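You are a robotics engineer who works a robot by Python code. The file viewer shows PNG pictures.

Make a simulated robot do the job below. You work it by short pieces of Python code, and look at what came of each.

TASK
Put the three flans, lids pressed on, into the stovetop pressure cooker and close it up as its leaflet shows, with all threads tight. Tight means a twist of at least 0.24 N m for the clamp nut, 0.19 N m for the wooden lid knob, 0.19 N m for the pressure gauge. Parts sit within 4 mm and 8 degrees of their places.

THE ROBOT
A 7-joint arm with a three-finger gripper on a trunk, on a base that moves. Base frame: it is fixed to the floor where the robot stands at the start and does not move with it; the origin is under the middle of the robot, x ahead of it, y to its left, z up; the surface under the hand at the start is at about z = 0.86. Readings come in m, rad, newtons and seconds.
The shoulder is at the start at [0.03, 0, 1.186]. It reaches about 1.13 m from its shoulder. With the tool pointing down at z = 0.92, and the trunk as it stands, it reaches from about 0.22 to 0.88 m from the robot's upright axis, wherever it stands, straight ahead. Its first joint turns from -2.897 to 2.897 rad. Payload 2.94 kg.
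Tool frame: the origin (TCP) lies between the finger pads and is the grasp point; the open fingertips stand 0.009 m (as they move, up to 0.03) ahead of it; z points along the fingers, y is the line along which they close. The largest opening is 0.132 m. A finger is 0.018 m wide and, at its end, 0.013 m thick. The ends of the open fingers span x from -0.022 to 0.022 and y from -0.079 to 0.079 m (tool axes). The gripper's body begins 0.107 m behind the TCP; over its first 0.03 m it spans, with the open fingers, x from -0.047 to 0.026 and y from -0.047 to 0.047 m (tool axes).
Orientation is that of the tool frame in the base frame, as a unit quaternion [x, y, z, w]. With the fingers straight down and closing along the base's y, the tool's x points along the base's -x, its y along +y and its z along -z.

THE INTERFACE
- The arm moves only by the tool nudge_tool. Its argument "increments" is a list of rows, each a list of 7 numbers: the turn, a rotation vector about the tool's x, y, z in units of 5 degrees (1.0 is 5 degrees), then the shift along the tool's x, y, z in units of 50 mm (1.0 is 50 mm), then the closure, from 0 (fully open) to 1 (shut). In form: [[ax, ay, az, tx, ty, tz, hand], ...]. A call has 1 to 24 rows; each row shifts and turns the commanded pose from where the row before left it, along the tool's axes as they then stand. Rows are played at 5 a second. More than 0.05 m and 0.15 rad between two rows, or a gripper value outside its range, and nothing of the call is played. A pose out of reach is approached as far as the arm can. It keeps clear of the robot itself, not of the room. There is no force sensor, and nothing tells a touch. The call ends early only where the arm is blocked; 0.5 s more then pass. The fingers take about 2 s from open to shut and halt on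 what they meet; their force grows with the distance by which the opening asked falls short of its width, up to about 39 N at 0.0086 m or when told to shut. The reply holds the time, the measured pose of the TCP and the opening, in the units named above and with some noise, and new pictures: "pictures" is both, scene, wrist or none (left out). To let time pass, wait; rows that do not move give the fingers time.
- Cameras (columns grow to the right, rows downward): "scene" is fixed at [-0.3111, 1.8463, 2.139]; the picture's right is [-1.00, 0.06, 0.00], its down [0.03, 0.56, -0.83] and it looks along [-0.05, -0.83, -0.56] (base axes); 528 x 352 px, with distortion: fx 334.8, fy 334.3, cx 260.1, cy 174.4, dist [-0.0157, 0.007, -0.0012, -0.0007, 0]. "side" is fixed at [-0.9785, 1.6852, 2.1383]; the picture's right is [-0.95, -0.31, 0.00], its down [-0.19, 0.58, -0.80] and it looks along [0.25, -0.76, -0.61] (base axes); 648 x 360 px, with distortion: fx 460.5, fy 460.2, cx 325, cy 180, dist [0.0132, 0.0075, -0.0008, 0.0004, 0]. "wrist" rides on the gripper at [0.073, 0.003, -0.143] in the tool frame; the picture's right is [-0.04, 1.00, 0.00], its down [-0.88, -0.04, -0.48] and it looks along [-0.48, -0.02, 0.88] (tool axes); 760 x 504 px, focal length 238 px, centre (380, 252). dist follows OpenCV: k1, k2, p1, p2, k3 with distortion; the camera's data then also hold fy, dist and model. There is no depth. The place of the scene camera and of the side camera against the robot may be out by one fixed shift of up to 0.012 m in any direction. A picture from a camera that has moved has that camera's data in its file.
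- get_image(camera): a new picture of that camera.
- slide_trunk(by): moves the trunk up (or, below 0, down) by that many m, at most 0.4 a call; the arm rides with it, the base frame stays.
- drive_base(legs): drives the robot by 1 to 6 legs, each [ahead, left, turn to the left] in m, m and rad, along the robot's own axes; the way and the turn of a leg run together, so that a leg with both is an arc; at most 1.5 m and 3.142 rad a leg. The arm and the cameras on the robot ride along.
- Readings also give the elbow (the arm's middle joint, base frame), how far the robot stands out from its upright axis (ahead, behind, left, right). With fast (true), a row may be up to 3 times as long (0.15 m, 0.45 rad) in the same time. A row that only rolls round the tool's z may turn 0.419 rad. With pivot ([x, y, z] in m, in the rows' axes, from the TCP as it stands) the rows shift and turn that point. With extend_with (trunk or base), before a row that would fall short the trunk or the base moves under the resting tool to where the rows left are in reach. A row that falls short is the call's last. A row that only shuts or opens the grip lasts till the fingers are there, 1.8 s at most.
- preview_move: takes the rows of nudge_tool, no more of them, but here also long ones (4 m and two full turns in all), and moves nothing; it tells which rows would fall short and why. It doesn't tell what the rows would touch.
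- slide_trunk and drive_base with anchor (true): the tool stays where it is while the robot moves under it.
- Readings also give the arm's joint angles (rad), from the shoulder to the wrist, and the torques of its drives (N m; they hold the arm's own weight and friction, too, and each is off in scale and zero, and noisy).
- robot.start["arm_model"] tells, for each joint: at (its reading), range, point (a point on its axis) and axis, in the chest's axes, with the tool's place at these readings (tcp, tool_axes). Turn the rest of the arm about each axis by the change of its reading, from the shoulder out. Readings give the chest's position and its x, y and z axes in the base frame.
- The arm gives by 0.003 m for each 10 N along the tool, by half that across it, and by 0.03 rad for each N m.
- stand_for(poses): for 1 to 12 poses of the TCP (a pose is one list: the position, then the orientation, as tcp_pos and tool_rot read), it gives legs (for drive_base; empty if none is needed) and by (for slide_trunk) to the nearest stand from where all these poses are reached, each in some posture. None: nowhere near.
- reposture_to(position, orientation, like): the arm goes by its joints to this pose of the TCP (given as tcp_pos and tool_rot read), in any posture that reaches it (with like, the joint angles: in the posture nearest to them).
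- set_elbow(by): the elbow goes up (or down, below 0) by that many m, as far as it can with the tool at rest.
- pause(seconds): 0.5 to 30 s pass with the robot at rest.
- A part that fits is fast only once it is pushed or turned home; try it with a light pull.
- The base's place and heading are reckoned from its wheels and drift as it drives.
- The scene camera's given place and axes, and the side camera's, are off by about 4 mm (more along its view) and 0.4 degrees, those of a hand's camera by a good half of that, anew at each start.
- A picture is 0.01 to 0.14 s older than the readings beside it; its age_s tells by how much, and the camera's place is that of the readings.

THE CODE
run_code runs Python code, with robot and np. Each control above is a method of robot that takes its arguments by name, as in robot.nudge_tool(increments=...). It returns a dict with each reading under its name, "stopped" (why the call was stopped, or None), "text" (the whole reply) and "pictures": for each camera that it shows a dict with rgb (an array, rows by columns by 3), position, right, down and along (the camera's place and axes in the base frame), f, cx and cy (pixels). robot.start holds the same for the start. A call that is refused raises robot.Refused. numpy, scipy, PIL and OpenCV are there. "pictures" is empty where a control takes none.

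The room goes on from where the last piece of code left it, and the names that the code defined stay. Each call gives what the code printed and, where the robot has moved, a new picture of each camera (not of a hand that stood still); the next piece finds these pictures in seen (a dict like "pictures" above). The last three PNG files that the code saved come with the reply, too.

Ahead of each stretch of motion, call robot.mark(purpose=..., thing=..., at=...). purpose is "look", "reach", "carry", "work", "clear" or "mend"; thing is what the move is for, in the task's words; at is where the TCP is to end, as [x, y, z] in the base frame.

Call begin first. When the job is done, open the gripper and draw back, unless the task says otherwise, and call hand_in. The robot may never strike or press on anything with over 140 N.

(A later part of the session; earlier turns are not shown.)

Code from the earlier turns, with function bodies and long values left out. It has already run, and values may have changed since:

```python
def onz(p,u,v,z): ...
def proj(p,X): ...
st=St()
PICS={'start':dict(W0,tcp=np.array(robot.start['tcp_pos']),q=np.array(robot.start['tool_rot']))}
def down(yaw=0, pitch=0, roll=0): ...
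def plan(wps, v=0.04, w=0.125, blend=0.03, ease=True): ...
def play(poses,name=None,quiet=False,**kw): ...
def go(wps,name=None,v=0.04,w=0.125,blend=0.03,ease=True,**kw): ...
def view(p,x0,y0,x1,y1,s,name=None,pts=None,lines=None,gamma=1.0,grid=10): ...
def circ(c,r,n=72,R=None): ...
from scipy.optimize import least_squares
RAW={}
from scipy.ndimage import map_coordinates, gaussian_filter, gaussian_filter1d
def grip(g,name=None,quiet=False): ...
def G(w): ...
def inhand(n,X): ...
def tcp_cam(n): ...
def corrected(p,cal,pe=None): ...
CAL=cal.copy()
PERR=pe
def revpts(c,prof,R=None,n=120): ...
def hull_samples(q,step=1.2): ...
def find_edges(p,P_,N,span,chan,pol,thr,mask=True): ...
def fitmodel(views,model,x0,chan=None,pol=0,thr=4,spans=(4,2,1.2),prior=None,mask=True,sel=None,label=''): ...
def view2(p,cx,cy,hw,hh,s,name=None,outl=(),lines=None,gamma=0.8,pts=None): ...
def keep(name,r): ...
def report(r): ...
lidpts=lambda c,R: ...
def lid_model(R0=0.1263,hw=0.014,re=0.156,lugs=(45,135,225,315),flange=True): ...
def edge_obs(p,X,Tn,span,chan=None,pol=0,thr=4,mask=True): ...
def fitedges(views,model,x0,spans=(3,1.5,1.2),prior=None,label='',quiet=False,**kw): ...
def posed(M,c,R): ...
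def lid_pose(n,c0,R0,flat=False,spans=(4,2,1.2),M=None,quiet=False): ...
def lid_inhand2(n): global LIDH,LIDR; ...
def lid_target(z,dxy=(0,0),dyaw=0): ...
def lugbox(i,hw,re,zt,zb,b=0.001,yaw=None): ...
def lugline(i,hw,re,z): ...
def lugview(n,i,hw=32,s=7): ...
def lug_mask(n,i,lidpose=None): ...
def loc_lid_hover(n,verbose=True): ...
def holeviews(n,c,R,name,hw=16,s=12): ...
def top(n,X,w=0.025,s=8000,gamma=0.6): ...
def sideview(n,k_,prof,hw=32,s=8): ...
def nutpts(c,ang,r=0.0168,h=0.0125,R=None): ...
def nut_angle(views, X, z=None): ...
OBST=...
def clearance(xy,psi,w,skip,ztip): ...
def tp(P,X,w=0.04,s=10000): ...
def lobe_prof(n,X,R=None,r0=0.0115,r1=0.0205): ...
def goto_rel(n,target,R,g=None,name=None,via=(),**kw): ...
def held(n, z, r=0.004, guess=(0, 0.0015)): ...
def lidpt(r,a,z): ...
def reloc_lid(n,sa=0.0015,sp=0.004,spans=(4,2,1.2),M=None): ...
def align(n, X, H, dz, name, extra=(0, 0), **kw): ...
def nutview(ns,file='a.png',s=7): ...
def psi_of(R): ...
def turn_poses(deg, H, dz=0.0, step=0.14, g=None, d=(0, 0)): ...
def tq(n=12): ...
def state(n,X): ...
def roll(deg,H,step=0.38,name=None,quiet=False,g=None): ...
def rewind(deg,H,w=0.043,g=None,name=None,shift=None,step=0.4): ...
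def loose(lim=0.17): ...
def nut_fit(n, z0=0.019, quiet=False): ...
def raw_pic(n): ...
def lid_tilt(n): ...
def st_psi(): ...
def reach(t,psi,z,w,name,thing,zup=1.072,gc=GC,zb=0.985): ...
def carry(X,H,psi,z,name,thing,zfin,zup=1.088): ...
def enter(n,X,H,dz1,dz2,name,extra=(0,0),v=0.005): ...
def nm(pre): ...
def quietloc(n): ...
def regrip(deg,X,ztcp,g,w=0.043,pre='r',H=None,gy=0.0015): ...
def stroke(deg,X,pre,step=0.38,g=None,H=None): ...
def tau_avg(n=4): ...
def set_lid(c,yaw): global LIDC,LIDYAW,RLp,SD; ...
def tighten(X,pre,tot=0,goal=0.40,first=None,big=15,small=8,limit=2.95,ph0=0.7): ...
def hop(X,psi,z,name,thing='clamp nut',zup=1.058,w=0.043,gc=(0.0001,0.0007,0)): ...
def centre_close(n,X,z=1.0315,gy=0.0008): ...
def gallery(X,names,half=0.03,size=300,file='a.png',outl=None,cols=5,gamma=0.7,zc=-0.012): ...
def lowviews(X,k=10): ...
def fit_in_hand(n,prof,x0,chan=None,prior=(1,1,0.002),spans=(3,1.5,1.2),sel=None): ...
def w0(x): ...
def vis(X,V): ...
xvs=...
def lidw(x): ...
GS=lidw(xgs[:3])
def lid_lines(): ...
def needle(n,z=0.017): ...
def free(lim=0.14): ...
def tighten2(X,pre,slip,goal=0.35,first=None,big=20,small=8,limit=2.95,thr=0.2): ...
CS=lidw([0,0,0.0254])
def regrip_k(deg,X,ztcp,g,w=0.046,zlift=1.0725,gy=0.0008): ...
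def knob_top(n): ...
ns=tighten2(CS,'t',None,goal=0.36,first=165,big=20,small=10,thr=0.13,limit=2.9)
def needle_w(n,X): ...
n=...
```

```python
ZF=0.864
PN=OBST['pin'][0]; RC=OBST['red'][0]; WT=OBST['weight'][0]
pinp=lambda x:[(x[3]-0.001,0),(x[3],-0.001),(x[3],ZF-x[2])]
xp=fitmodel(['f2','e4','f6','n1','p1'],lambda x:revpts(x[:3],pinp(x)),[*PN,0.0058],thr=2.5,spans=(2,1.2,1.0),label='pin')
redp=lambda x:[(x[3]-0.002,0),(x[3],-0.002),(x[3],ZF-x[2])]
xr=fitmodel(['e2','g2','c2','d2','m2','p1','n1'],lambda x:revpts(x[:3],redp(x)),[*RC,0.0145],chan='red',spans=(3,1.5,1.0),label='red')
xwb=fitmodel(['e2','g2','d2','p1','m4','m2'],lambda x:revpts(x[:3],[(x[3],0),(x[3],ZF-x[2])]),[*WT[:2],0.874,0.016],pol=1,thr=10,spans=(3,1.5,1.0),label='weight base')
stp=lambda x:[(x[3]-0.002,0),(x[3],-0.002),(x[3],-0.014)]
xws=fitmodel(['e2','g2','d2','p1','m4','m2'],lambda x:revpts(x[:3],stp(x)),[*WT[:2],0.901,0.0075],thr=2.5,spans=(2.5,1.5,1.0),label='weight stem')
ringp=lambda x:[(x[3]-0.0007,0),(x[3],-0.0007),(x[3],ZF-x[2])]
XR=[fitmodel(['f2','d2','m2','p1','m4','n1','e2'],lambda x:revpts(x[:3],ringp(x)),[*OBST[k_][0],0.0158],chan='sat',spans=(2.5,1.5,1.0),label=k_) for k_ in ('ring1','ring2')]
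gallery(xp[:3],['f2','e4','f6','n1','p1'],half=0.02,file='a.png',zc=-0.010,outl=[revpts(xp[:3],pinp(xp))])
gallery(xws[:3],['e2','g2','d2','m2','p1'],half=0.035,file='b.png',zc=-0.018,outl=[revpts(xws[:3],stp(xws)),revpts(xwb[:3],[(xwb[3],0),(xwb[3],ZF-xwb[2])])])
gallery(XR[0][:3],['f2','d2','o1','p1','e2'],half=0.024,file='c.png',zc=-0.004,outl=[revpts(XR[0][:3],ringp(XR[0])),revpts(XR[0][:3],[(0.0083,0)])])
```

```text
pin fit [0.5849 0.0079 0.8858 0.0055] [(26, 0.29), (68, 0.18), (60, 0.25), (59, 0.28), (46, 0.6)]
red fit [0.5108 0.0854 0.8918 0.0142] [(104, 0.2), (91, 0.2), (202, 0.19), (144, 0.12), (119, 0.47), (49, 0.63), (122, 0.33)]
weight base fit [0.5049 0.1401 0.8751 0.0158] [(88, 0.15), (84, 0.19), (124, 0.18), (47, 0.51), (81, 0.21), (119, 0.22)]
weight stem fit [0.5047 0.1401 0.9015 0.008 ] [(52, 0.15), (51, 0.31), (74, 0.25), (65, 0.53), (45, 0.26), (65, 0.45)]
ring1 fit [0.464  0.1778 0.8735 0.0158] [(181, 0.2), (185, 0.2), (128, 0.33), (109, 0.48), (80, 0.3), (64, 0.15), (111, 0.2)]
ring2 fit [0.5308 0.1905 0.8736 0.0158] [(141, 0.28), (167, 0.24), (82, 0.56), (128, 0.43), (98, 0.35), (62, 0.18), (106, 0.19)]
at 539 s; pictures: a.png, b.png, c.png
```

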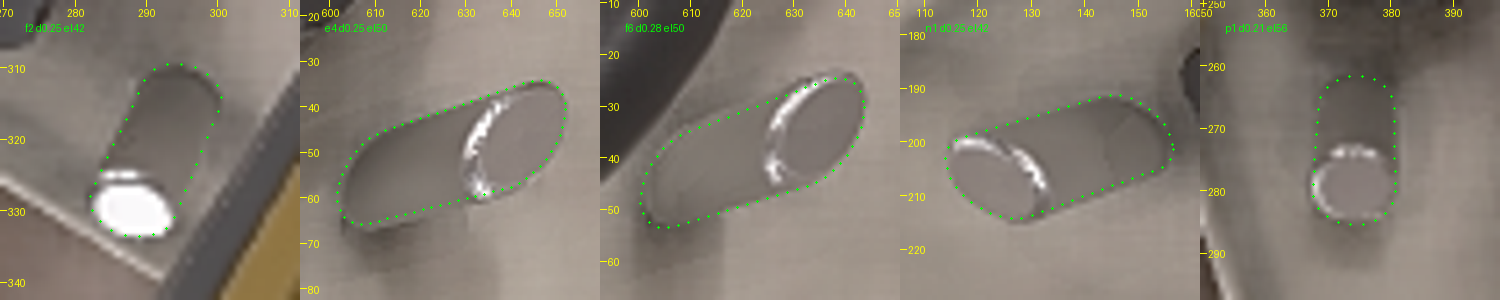

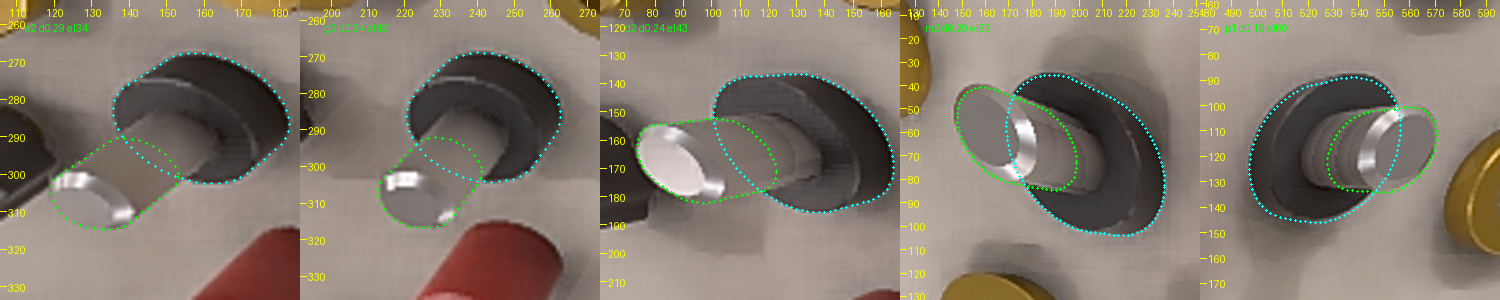

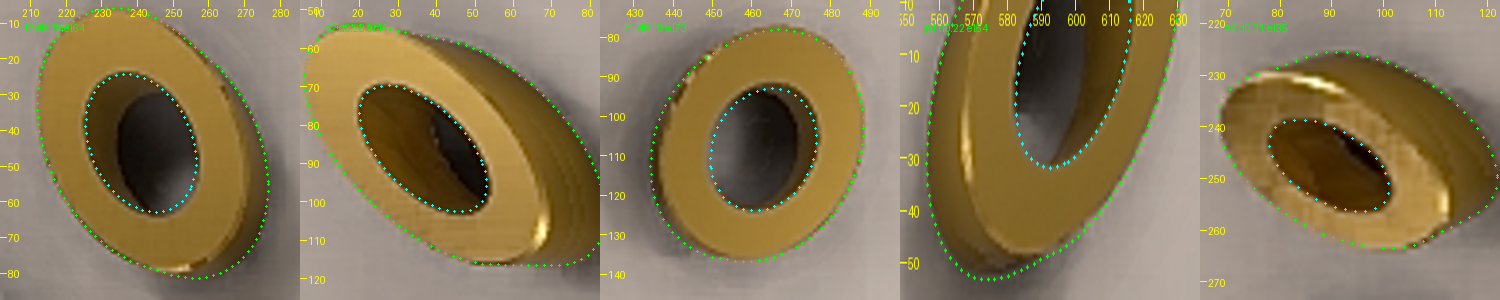

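```python
PN=xp[:3].copy(); RC=xr[:3].copy(); WT=np.r_[xwb[:2],xws[2]]; RG=[x[:3].copy() for x in XR]
OBST={'pin':(PN,0.0056),'red':(RC,0.0142),'weight':(WT,0.016),'ring1':(RG[0],0.016),'ring2':(RG[1],0.016)}
robot.mark(purpose='clear',thing='wooden lid knob',at=[float(st.p[0]),float(st.p[1]),1.095])
grip(G(0.047),quiet=True)
OFF=np.array([-0.0008,-0.0015,-0.0003])
reach(PN,-90,0.9068,0.026,'u1','valve pin',zup=1.095,zb=1.02,gc=np.array([0,0.0014,0]))
def reloc_parts(n,keys):
    # place the camera by the brass rings and the red cap
    pe=PERR.get(n,np.zeros(6)).copy(); M={'ring1':(revpts(RG[0],ringp(XR[0])),'sat'),'ring2':(revpts(RG[1],ringp(XR[1])),'sat'),'red':(revpts(RC,redp(xr)),'red')}
    for sp in (4,2,1.2):
        p=corrected(RAW[n],CAL,pe); E=[]
        for k_ in keys:
            X,ch=M[k_]; P_,N=hull_samples(proj(p,X)); E.append((X,)+tuple(find_edges(p,P_,N,sp,ch,0,4,True)))
        def res(y,det=False):
            q=corrected(RAW[n],CAL,y); o=[(N*e).sum(1)-(N@proj(q,X).T).max(1) for X,e,N in E if len(e)]
            if det: return o
            o=np.concatenate(o)/0.3
            return np.r_[0.3*np.sign(o)*np.sqrt(np.log1p(o*o)),y/np.array([0.001]*3+[0.002]*3)]
        pe=least_squares(res,pe,x_scale=0.001).x
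    PERR[n]=pe; PICS[n]=corrected(RAW[n],CAL,pe); print('partloc',n,(pe[3:]*1e3).round(1),[(len(o),round(float(np.median(np.abs(o))),2)) for o in res(pe,True)])
reloc_parts('u1',['ring1','ring2','red'])
print(tcp_cam('u1')[0],inhand('u1',PN))
view2('u1',380,230,40,36,11,'a.png',outl=[revpts(PN,pinp(xp))],pts=[PN])
```

```text
t 543.6 tcp [0.5834 0.0072 0.9071] err mm [0.7 0.8 0.6] ang [ 0.08 -0.24  0.39] open 0.0262 stop None
   q [-0.311, 0.38, 0.597, 1.517, -0.002, 0.639, 1.88] tau [-0.49, -22.57, -25.2, -13.43, 0.14, -0.2, -0.11]
partloc u1 [-1.4 -0.  -0.9] [(161, 0.1)]
[0.5823 0.0077 0.9054] [0.0002 0.0025 0.0196]
at 544 s; pictures: scene, wrist, side, a.png
```

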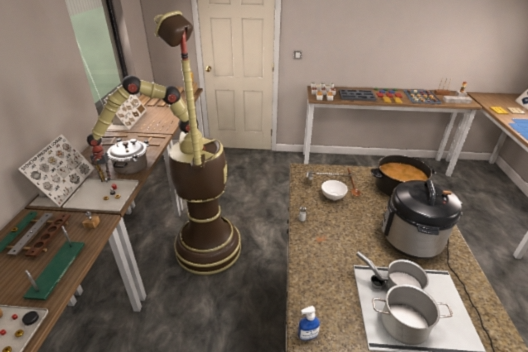

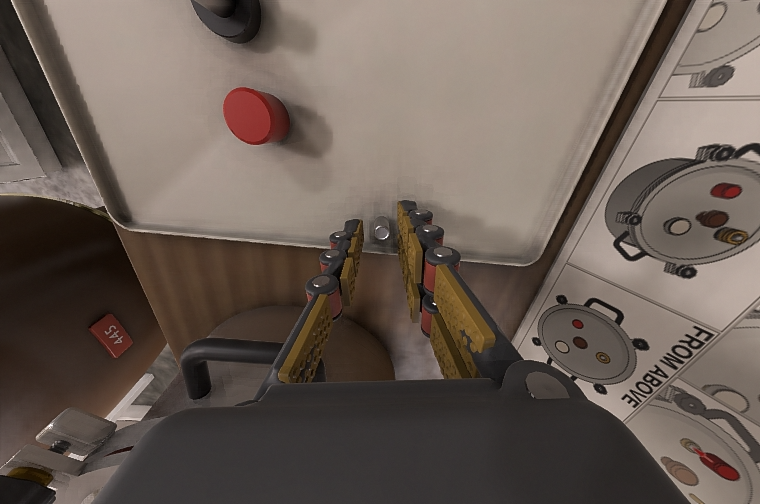

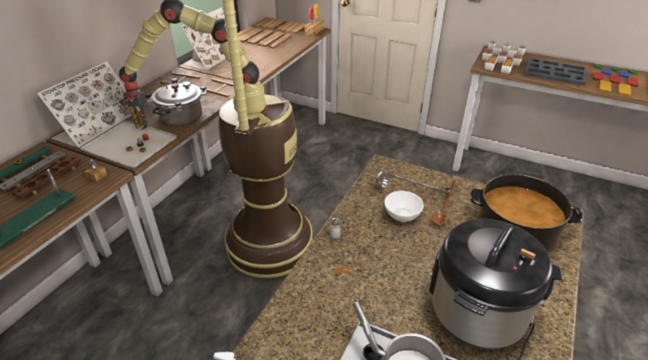

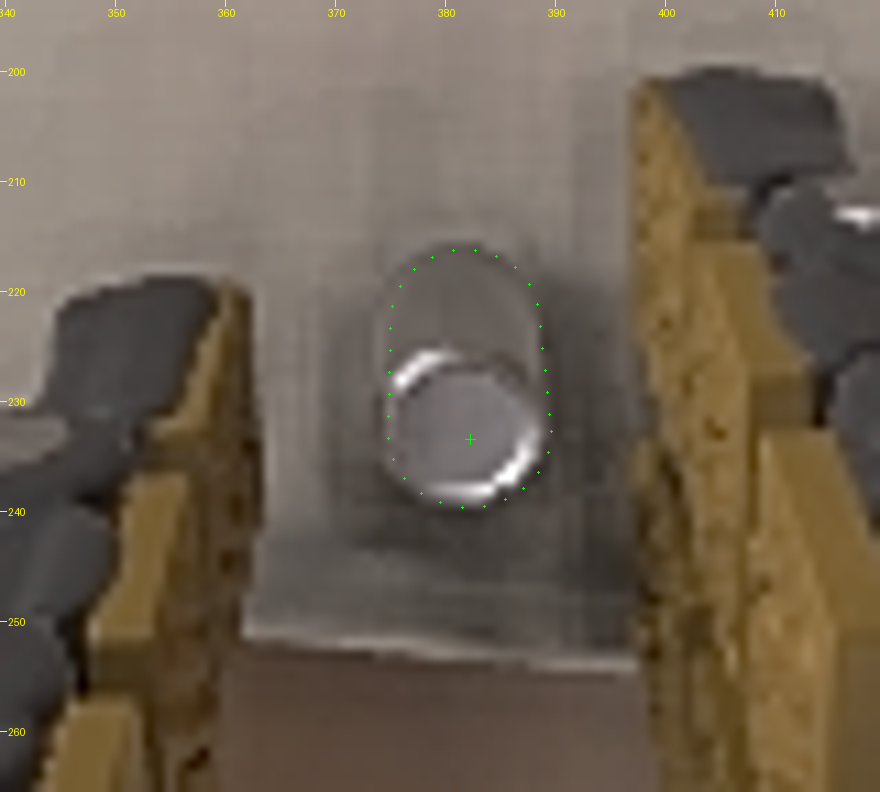

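```python
grip(G(0.004),'u2')
view2('u2',380,230,40,36,11,'a.png',gamma=0.7)
```

```text
t 545.0 tcp [0.5835 0.0072 0.9073] err mm [0.8 0.8 0.8] ang [-0.24 -0.08  0.39] open 0.01 stop None
   q [-0.312, 0.38, 0.595, 1.515, -0.003, 0.642, 1.881] tau [-0.66, -22.92, -24.93, -13.09, 0.22, -0.26, -0.13]
at 545 s; pictures: scene, wrist, side, a.png
```

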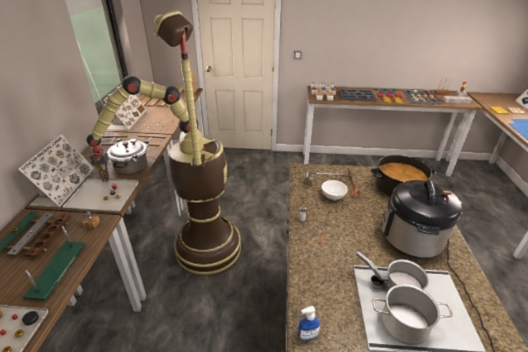

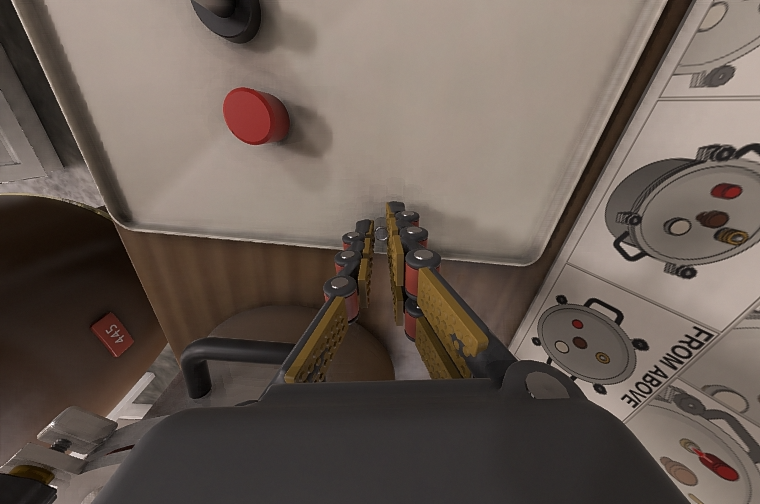

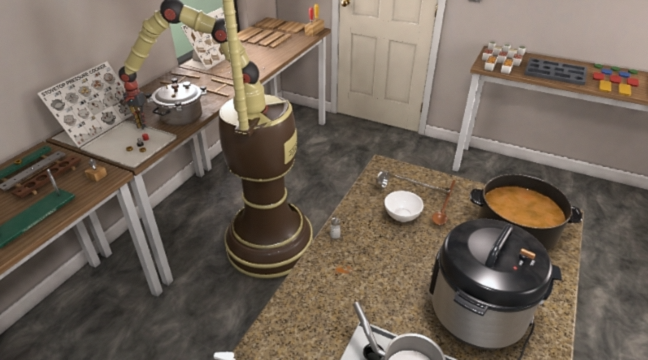

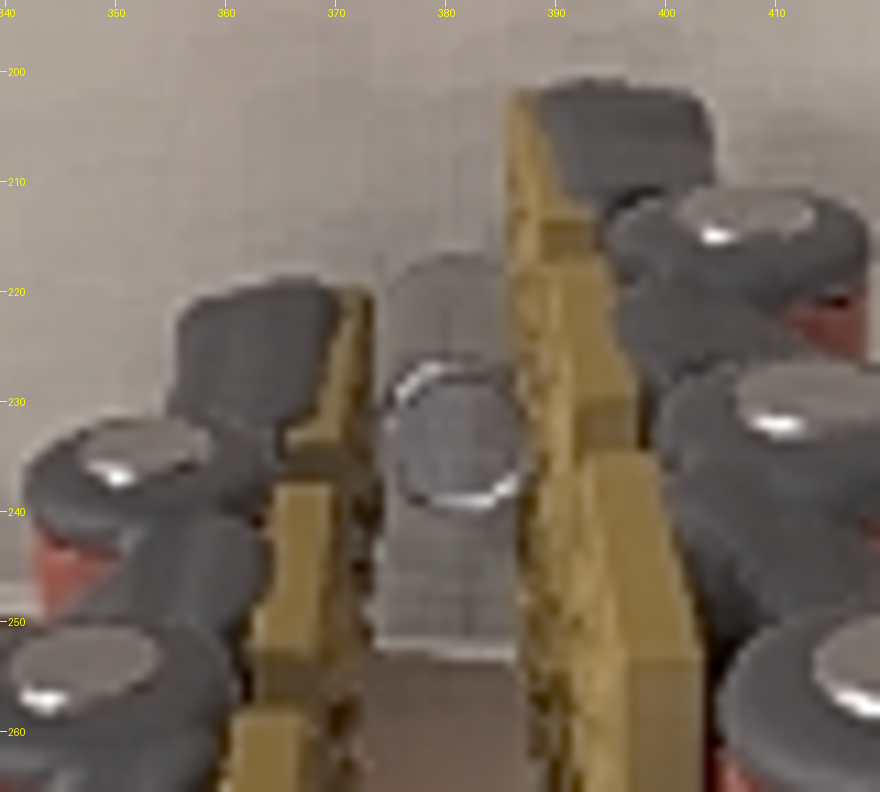

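```python
OBST.pop('pin')
VS=lidw(xvs[:3]); HP=np.array([-0.0003,0.0018,0.0208]); print(VS)
OFF=np.array([-0.0006,-0.0016,-0.0003])
carry(VS,HP,-80,1.0640,'u3','valve pin',1.049,zup=1.082)
reloc_lid('u3'); print(tcp_cam('u3')[0],'seat in hand',inhand('u3',VS),st.p)
p,R=tcp_cam('u3')
PP=[(0.0047,0),(0.0057,0.001),(0.0057,0.0218)]
view2('u3',380,225,40,36,11,'a.png',gamma=0.8,outl=[p+R.apply(revpts(HP,PP))],lines=[circ(VS,0.006),circ(VS,0.0103)])
view('u3',150,60,600,380,3,'b.png',lines=lid_lines(),gamma=0.9)
```

```text
[ 0.4595 -0.1334  1.0156]
t 547.5 tcp [ 0.4564 -0.1353  1.0637] err mm [-0.7 -0.3  0. ] ang [ 0.09 -0.07  0.04] open 0.01 stop None
   q [-0.082, -0.141, 0.559, 1.929, 0.003, 0.791, 1.475] tau [-0.69, -13.25, -21.04, -14.87, 0.24, -0.34, -0.23]
lidloc u3 [ 0.02 -0.02 -0.03] [-0.2 -0.2  1.2] 189 0.11
[ 0.4568 -0.1339  1.0639] seat in hand [-0.0001  0.0026  0.0483] [ 0.4571 -0.135   1.0637]
at 548 s; pictures: scene, wrist, side, a.png, b.png
```

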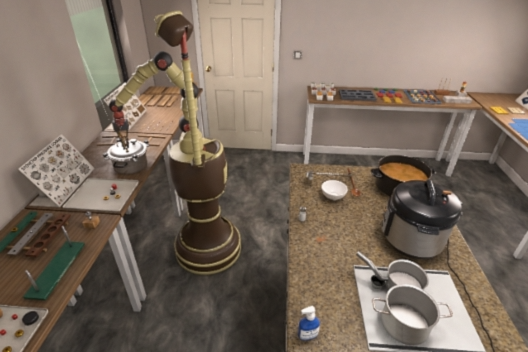

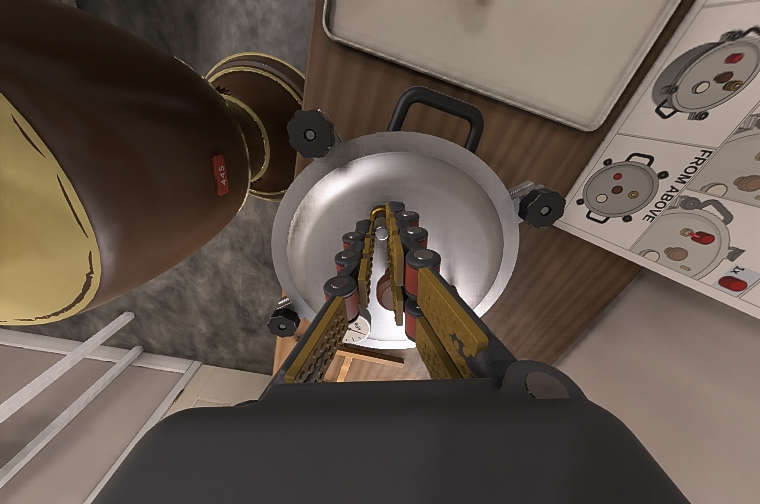

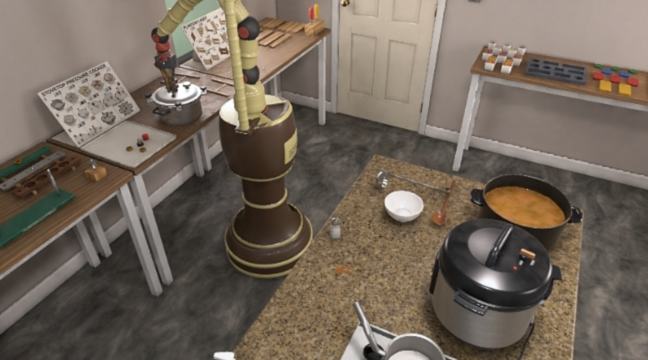

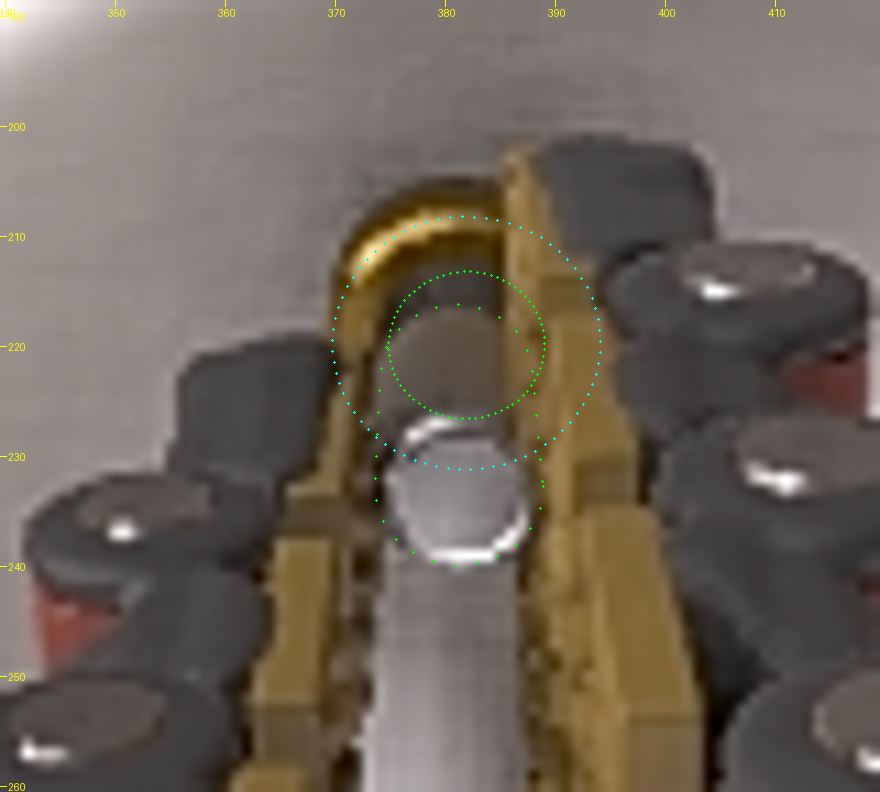

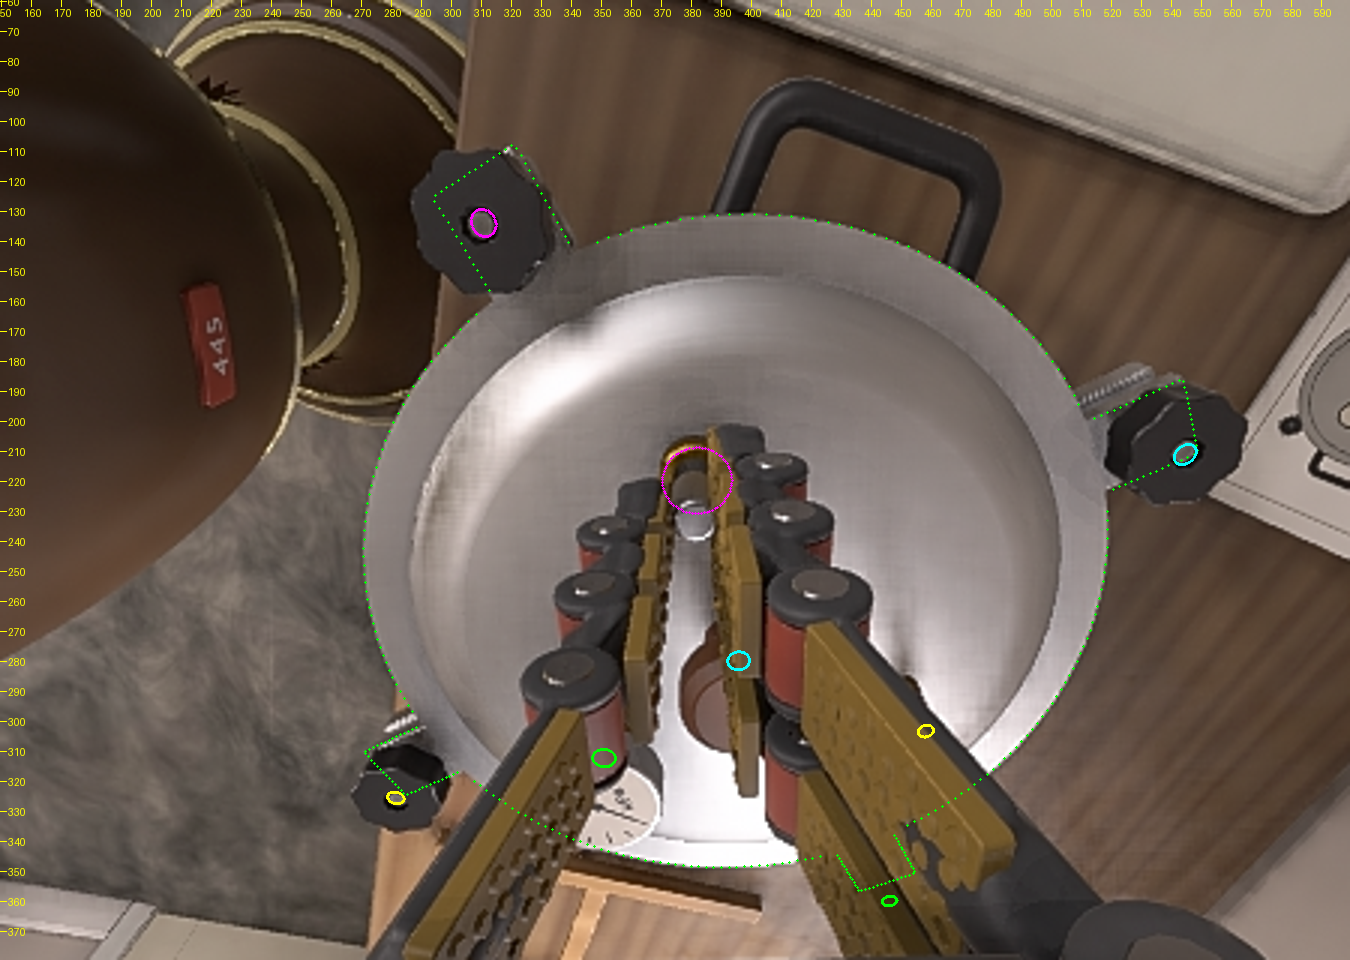

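```python
enter('u3',VS,HP+[0,0.0003,0.0218],0.003,0.0055,'u4',v=0.004)
reloc_lid('u4'); print(tcp_cam('u4')[0],'seat in hand',inhand('u4',VS),st.p)
p,R=tcp_cam('u4')
view2('u4',380,225,40,36,11,'a.png',gamma=0.8,outl=[p+R.apply(revpts(HP,PP))],lines=[circ(VS,0.0065),circ(VS,0.0103)])
```

```text
move [0.5 0.3 0. ]
t 548.7 tcp [ 0.4569 -0.1342  1.0541] err mm [-0.7  0.5 -1.1] ang [ 0.09 -0.07  0.04] open 0.01 stop None
   q [-0.082, -0.131, 0.567, 1.927, 0.003, 0.773, 1.475] tau [-0.31, -13.31, -21.32, -14.53, 0.17, -0.24, -0.21]
lidloc u4 [ 0.05  0.   -0.05] [ 0.8  0.9 -0.1] 195 0.19
[ 0.4569 -0.1342  1.0555] seat in hand [0.0004 0.0026 0.0399] [ 0.4576 -0.1347  1.0552]
at 549 s; pictures: scene, wrist, side, a.png
```

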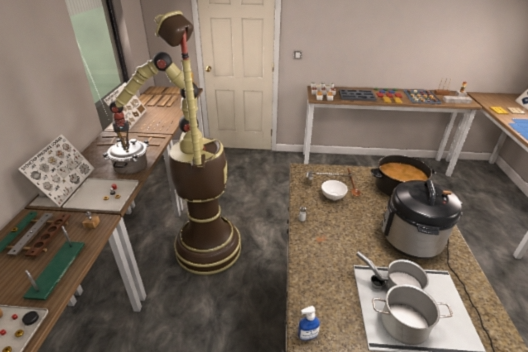

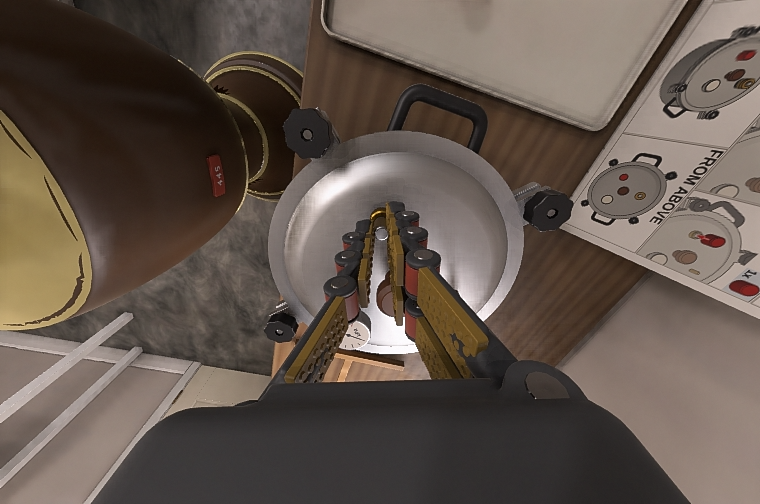

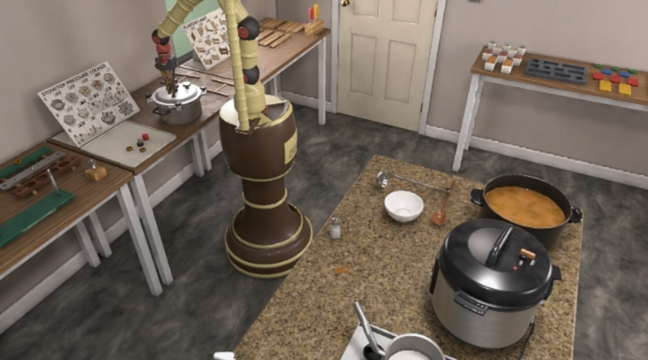

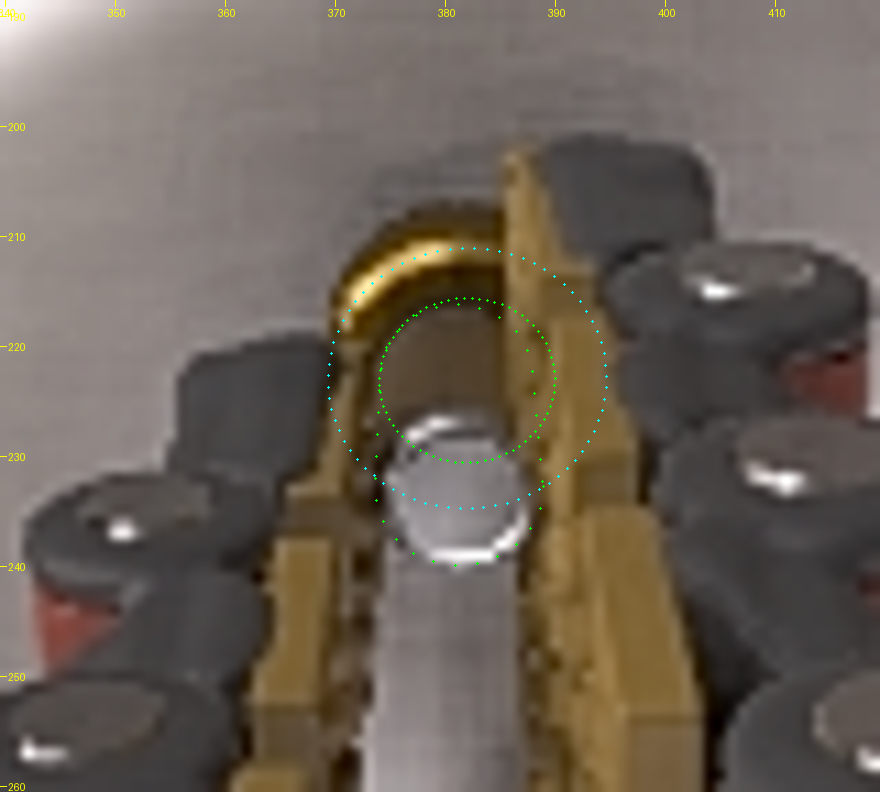

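```python
go([(st.p+st.R.apply([0.0003,0.0004,0])+[0,0,-0.0078],)],'u5',v=0.004)
reloc_lid('u5'); print(tcp_cam('u5')[0],'seat in hand',inhand('u5',VS),st.p)
p,R=tcp_cam('u5')
view2('u5',380,225,40,36,11,'a.png',gamma=0.8,outl=[p+R.apply(revpts(HP,PP))],lines=[circ(VS,0.0065),circ(VS,0.0103)])
```

```text
t 549.7 tcp [ 0.4573 -0.1346  1.0482] err mm [-0.6 -0.3  0.8] ang [ 0.09 -0.07  0.04] open 0.01 stop None
   q [-0.084, -0.124, 0.576, 1.927, 0.003, 0.756, 1.478] tau [-1.05, -12.76, -21.2, -14.27, 0.29, -0.35, -0.07]
lidloc u5 [ 0.05  0.01 -0.03] [-0.9 -0.2 -0.8] 195 0.19
[ 0.4569 -0.1334  1.0483] seat in hand [-0.0004  0.0025  0.0326] [ 0.4579 -0.1343  1.0474]
at 550 s; pictures: scene, wrist, side, a.png
```

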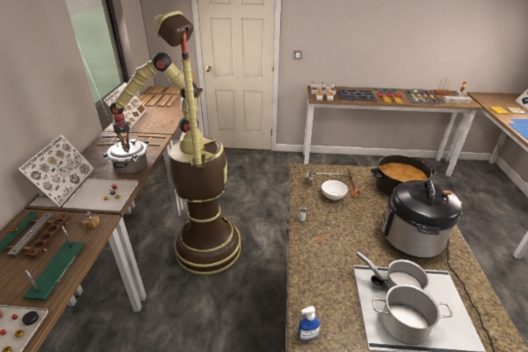

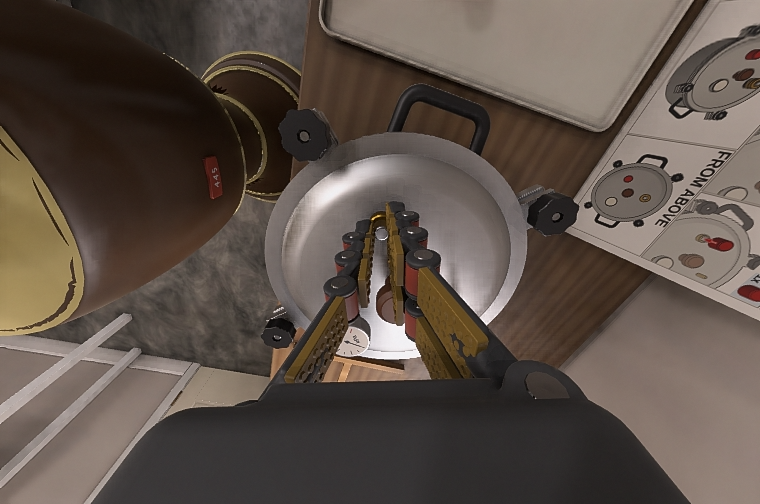

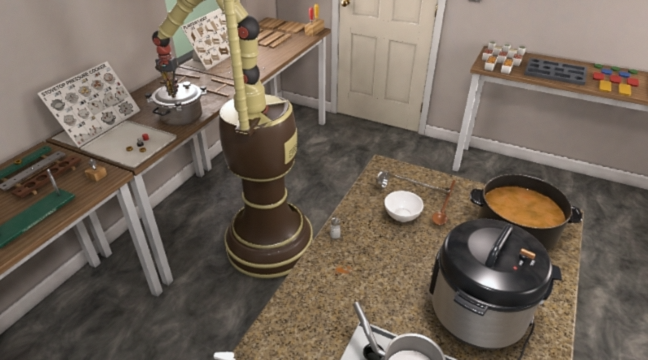

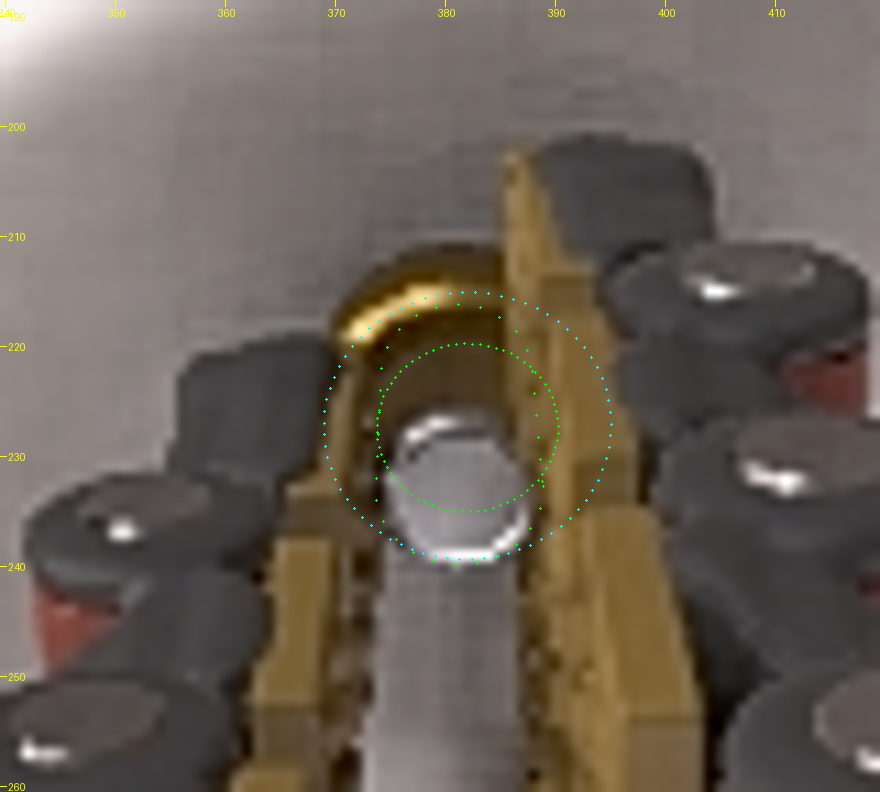

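```python
robot.mark(purpose='clear',thing='valve pin',at=[float(st.p[0]),float(st.p[1]),1.08])
grip(G(0.03),'u6')
reloc_lid('u6'); p,R=tcp_cam('u6'); print(p,inhand('u6',VS))
view2('u6',380,225,40,36,11,'a.png',gamma=0.8,outl=[p+R.apply(revpts(HP,PP))],lines=[circ(VS,0.0065),circ(VS,0.0103)])
print([(float(ps),float(round(clearance(RC,ps,0.041,['red'],0.877)[0]*1e3,1))) for ps in np.arange(-130,0,10)])
```

```text
t 550.7 tcp [ 0.4573 -0.1338  1.0481] err mm [-0.6  0.5  0.7] ang [0.   0.   0.04] open 0.03 stop None
   q [-0.086, -0.122, 0.578, 1.927, 0.002, 0.754, 1.48] tau [-0.36, -13.22, -21.45, -13.85, 0.25, -0.34, -0.18]
lidloc u6 [ 0.04 -0.01 -0.05] [-1.9  0.3  0.5] 189 0.16
[ 0.4571 -0.1332  1.0475] [-0.0006  0.0023  0.0319]
[(-130.0, 13.2), (-120.0, 19.5), (-110.0, 24.4), (-100.0, 28.2), (-90.0, 26.1), (-80.0, 21.0), (-70.0, 16.3), (-60.0, 12.4), (-50.0, 7.7), (-40.0, 1.7), (-30.0, -4.4), (-20.0, -5.8), (-10.0, -2.6)]
at 551 s; pictures: scene, wrist, side, a.png
```

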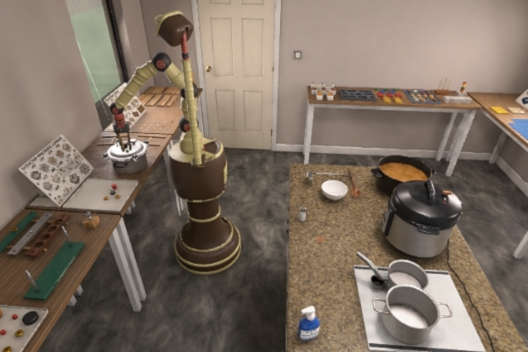

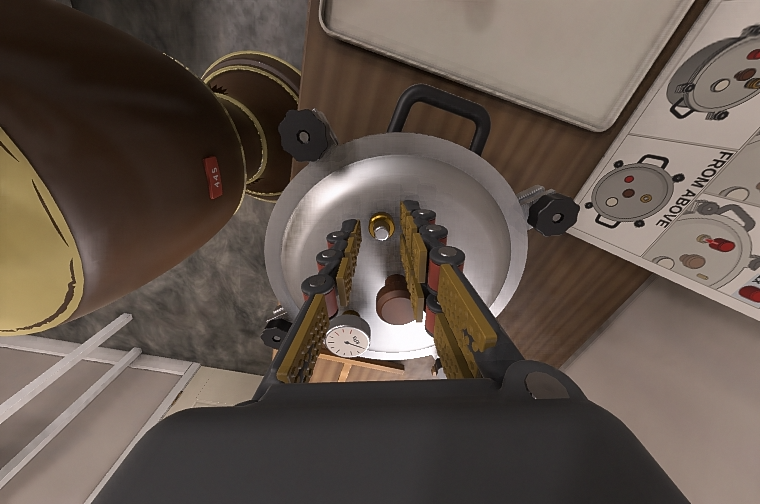

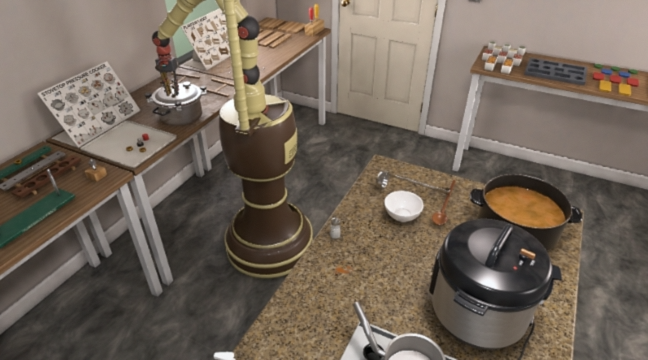

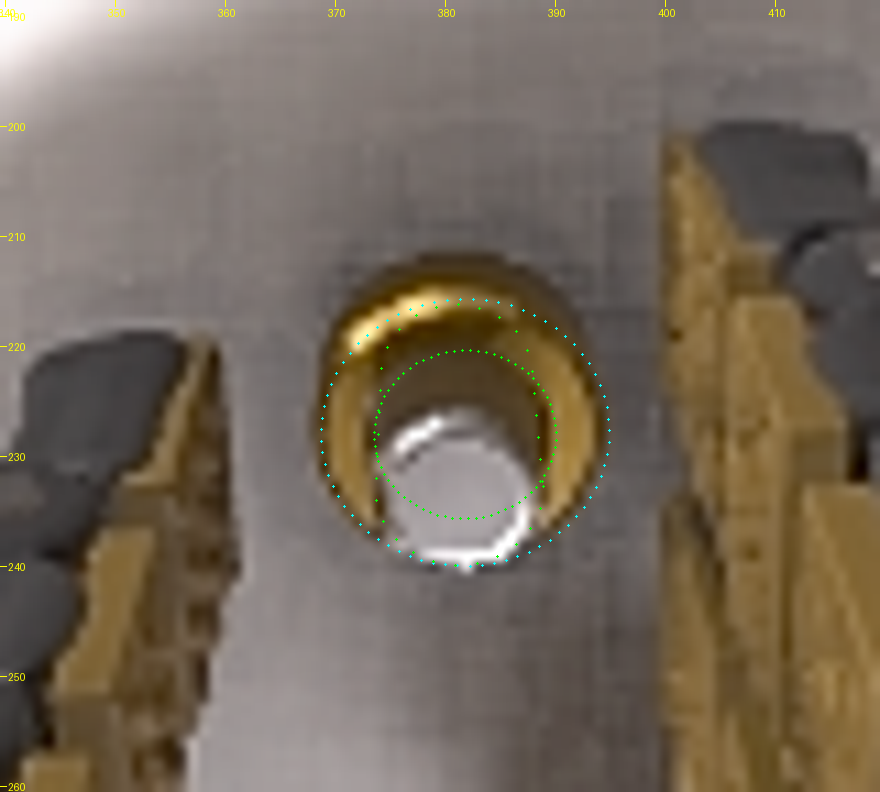

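```python
OFF=np.array([0.0003,-0.0012,0.0])
reach(RC,-88,0.9078,0.042,'v1','red valve cap',zup=1.082,zb=1.01,gc=np.array([0,0.0012,0]))
reloc_parts('v1',['ring1','ring2','red'])
print(tcp_cam('v1')[0],inhand('v1',RC))
RP=[(0.0122,0),(0.0142,-0.002),(0.0142,-0.0278)]
hx=fit_in_hand('v1',RP,inhand('v1',RC),chan='red',prior=(1,1,0.0005))
p,R=tcp_cam('v1'); view2('v1',380,230,45,40,9,'a.png',outl=[p+R.apply(revpts(hx,[(r,-z) for r,z in RP]))],pts=[p+R.apply(hx)])
```

```text
t 553.4 tcp [0.5081 0.0834 0.9093] err mm [-1.8 -0.8  1.5] ang [ 0.25 -0.24  0.17] open 0.0418 stop None
   q [-0.489, 0.29, 0.639, 1.616, 0.002, 0.588, 2.023] tau [-0.18, -20.84, -23.64, -12.04, 0.24, -0.47, -0.22]
partloc v1 [-0.6 -0.8 -0.3] [(143, 0.22), (132, 0.29), (99, 0.18)]
[0.5075 0.0848 0.9092] [0.0004 0.0033 0.0174]
v1 fit [0.0005 0.0031 0.0173] [(107, 0.11)]
at 553 s; pictures: scene, wrist, side, a.png
```

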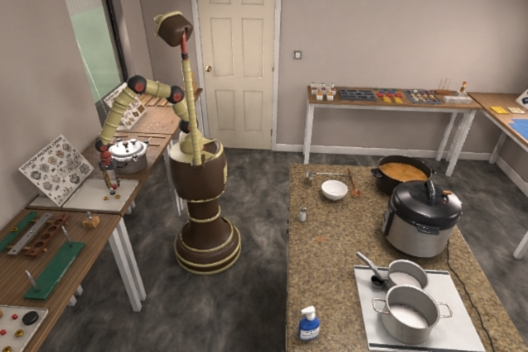

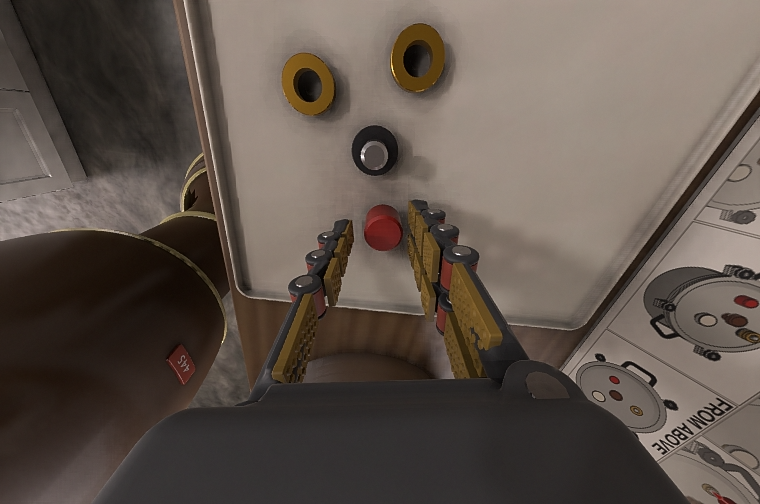

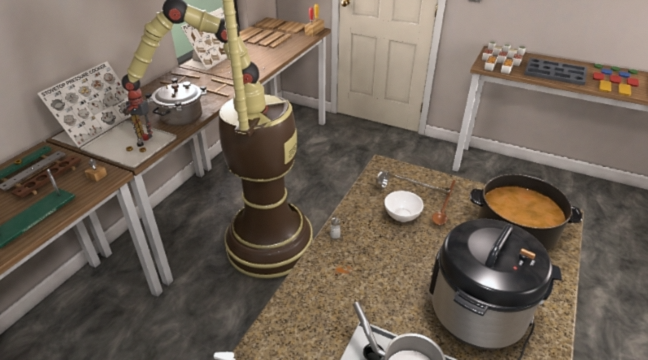

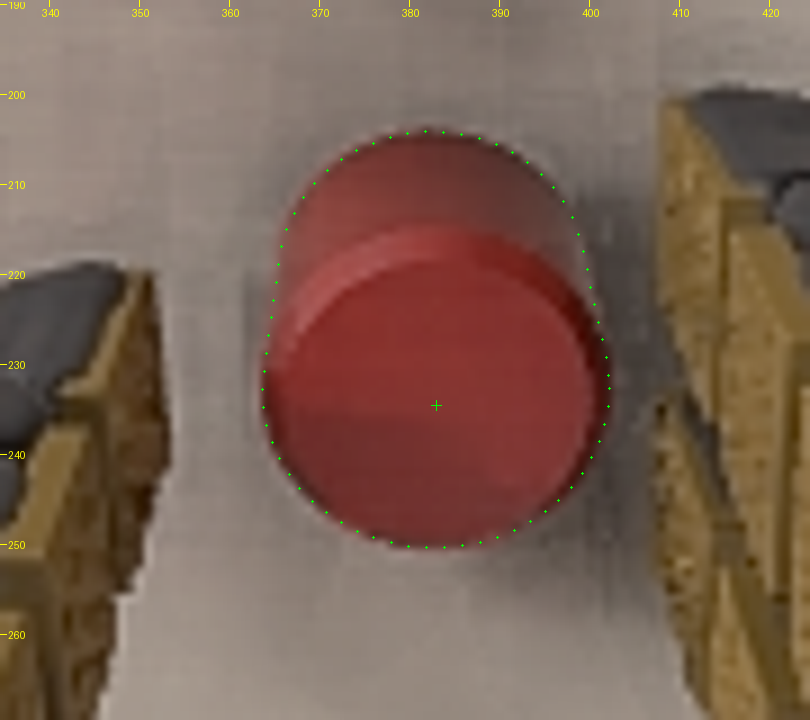

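```python
def carry(X,H,psi,z,name,thing,zfin,zup=1.088,zv=0.012):
    R1=down(psi); tt=np.r_[X[:2],z]-R1.apply([H[0],H[1],0])+OFF
    robot.mark(purpose='carry',thing=thing,at=[float(X[0]),float(X[1]),float(zfin)])
    p=st.p.copy(); ps0=st_psi(); mid=lambda f: down(ps0+f*(psi-ps0))
    dv=(tt-p)*[1,1,0]; L=np.linalg.norm(dv); dv/=L
    a=np.r_[p[:2]+0.008*dv[:2],0.975]; b=np.r_[tt[:2]-0.012*dv[:2],zup]
    f=float(np.clip((-0.02-a[1])/(b[1]-a[1]),0.12,0.7)); m=a+f*(b-a); m[2]=zup
    wps=[(p+[0,0,0.035],),(a,mid(0.05)),(m,mid(0.05+0.85*max(f,0.35))),(b,mid(0.93)),(tt+[0,0,zv],R1),(tt+[0,0,zv*0.5],R1),(tt,)]
    poses=plan(wps[:-2],0.04,0.125,0.035); 
    k=max(2,int(np.ceil(zv/0.008))); poses+=[(tt+[0,0,zv*(1-i/k)],R1,st.g) for i in range(1,k+1)]
    return play(poses,name)
grip(1.0,'v2')
HC=fit_in_hand('v2',RP,[0.0005,0.0013,0.0173],chan='red',prior=(1,1,0.0003))
OBST.pop('red')
OFF=np.array([0.0003,-0.0012,-0.0003])
carry(VS,HC,-78,1.0650,'v3','red valve cap',1.051,zup=1.098,zv=0.02)
reloc_lid('v3'); print(tcp_cam('v3')[0],'seat in hand',inhand('v3',VS),st.p)
HC=fit_in_hand('v3',RP,HC,chan='red',prior=(1,1,0.0003))
p,R=tcp_cam('v3'); view2('v3',380,225,45,40,9,'a.png',outl=[p+R.apply(revpts(HC,[(r,-z) for r,z in RP]))],lines=[circ(VS,0.0103),circ(VS-[0,0,0.0096],0.0103)])
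```

```text
t 554.8 tcp [0.5085 0.0838 0.9088] err mm [-1.4 -0.4  1. ] ang [-0.08  0.08  0.17] open 0.0281 stop None
   q [-0.49, 0.295, 0.637, 1.611, 0.002, 0.592, 2.025] tau [-0.77, -19.58, -23.43, -11.62, 0.32, -0.52, -0.12]
v2 fit [0.0001 0.0013 0.0172] [(58, 0.15)]
t 557.8 tcp [ 0.4566 -0.1333  1.0659] err mm [-2.   1.7  1.2] ang [-0.22 -0.27 -0.01] open 0.0281 stop None
   q [-0.087, -0.141, 0.559, 1.923, -0.003, 0.792, 1.452] tau [-0.91, -13.08, -21.69, -14.69, 0.21, -0.41, -0.09]
lidloc v3 [ 0.04 -0.   -0.04] [ 0.6 -0.7 -0.2] 190 0.18
[ 0.4575 -0.1333  1.0652] seat in hand [-0.0003  0.0018  0.0495] [ 0.4586 -0.1349  1.0647]
v3 fit [0.0002 0.0012 0.0168] [(55, 0.12)]
at 558 s; pictures: scene, wrist, side, a.png
```

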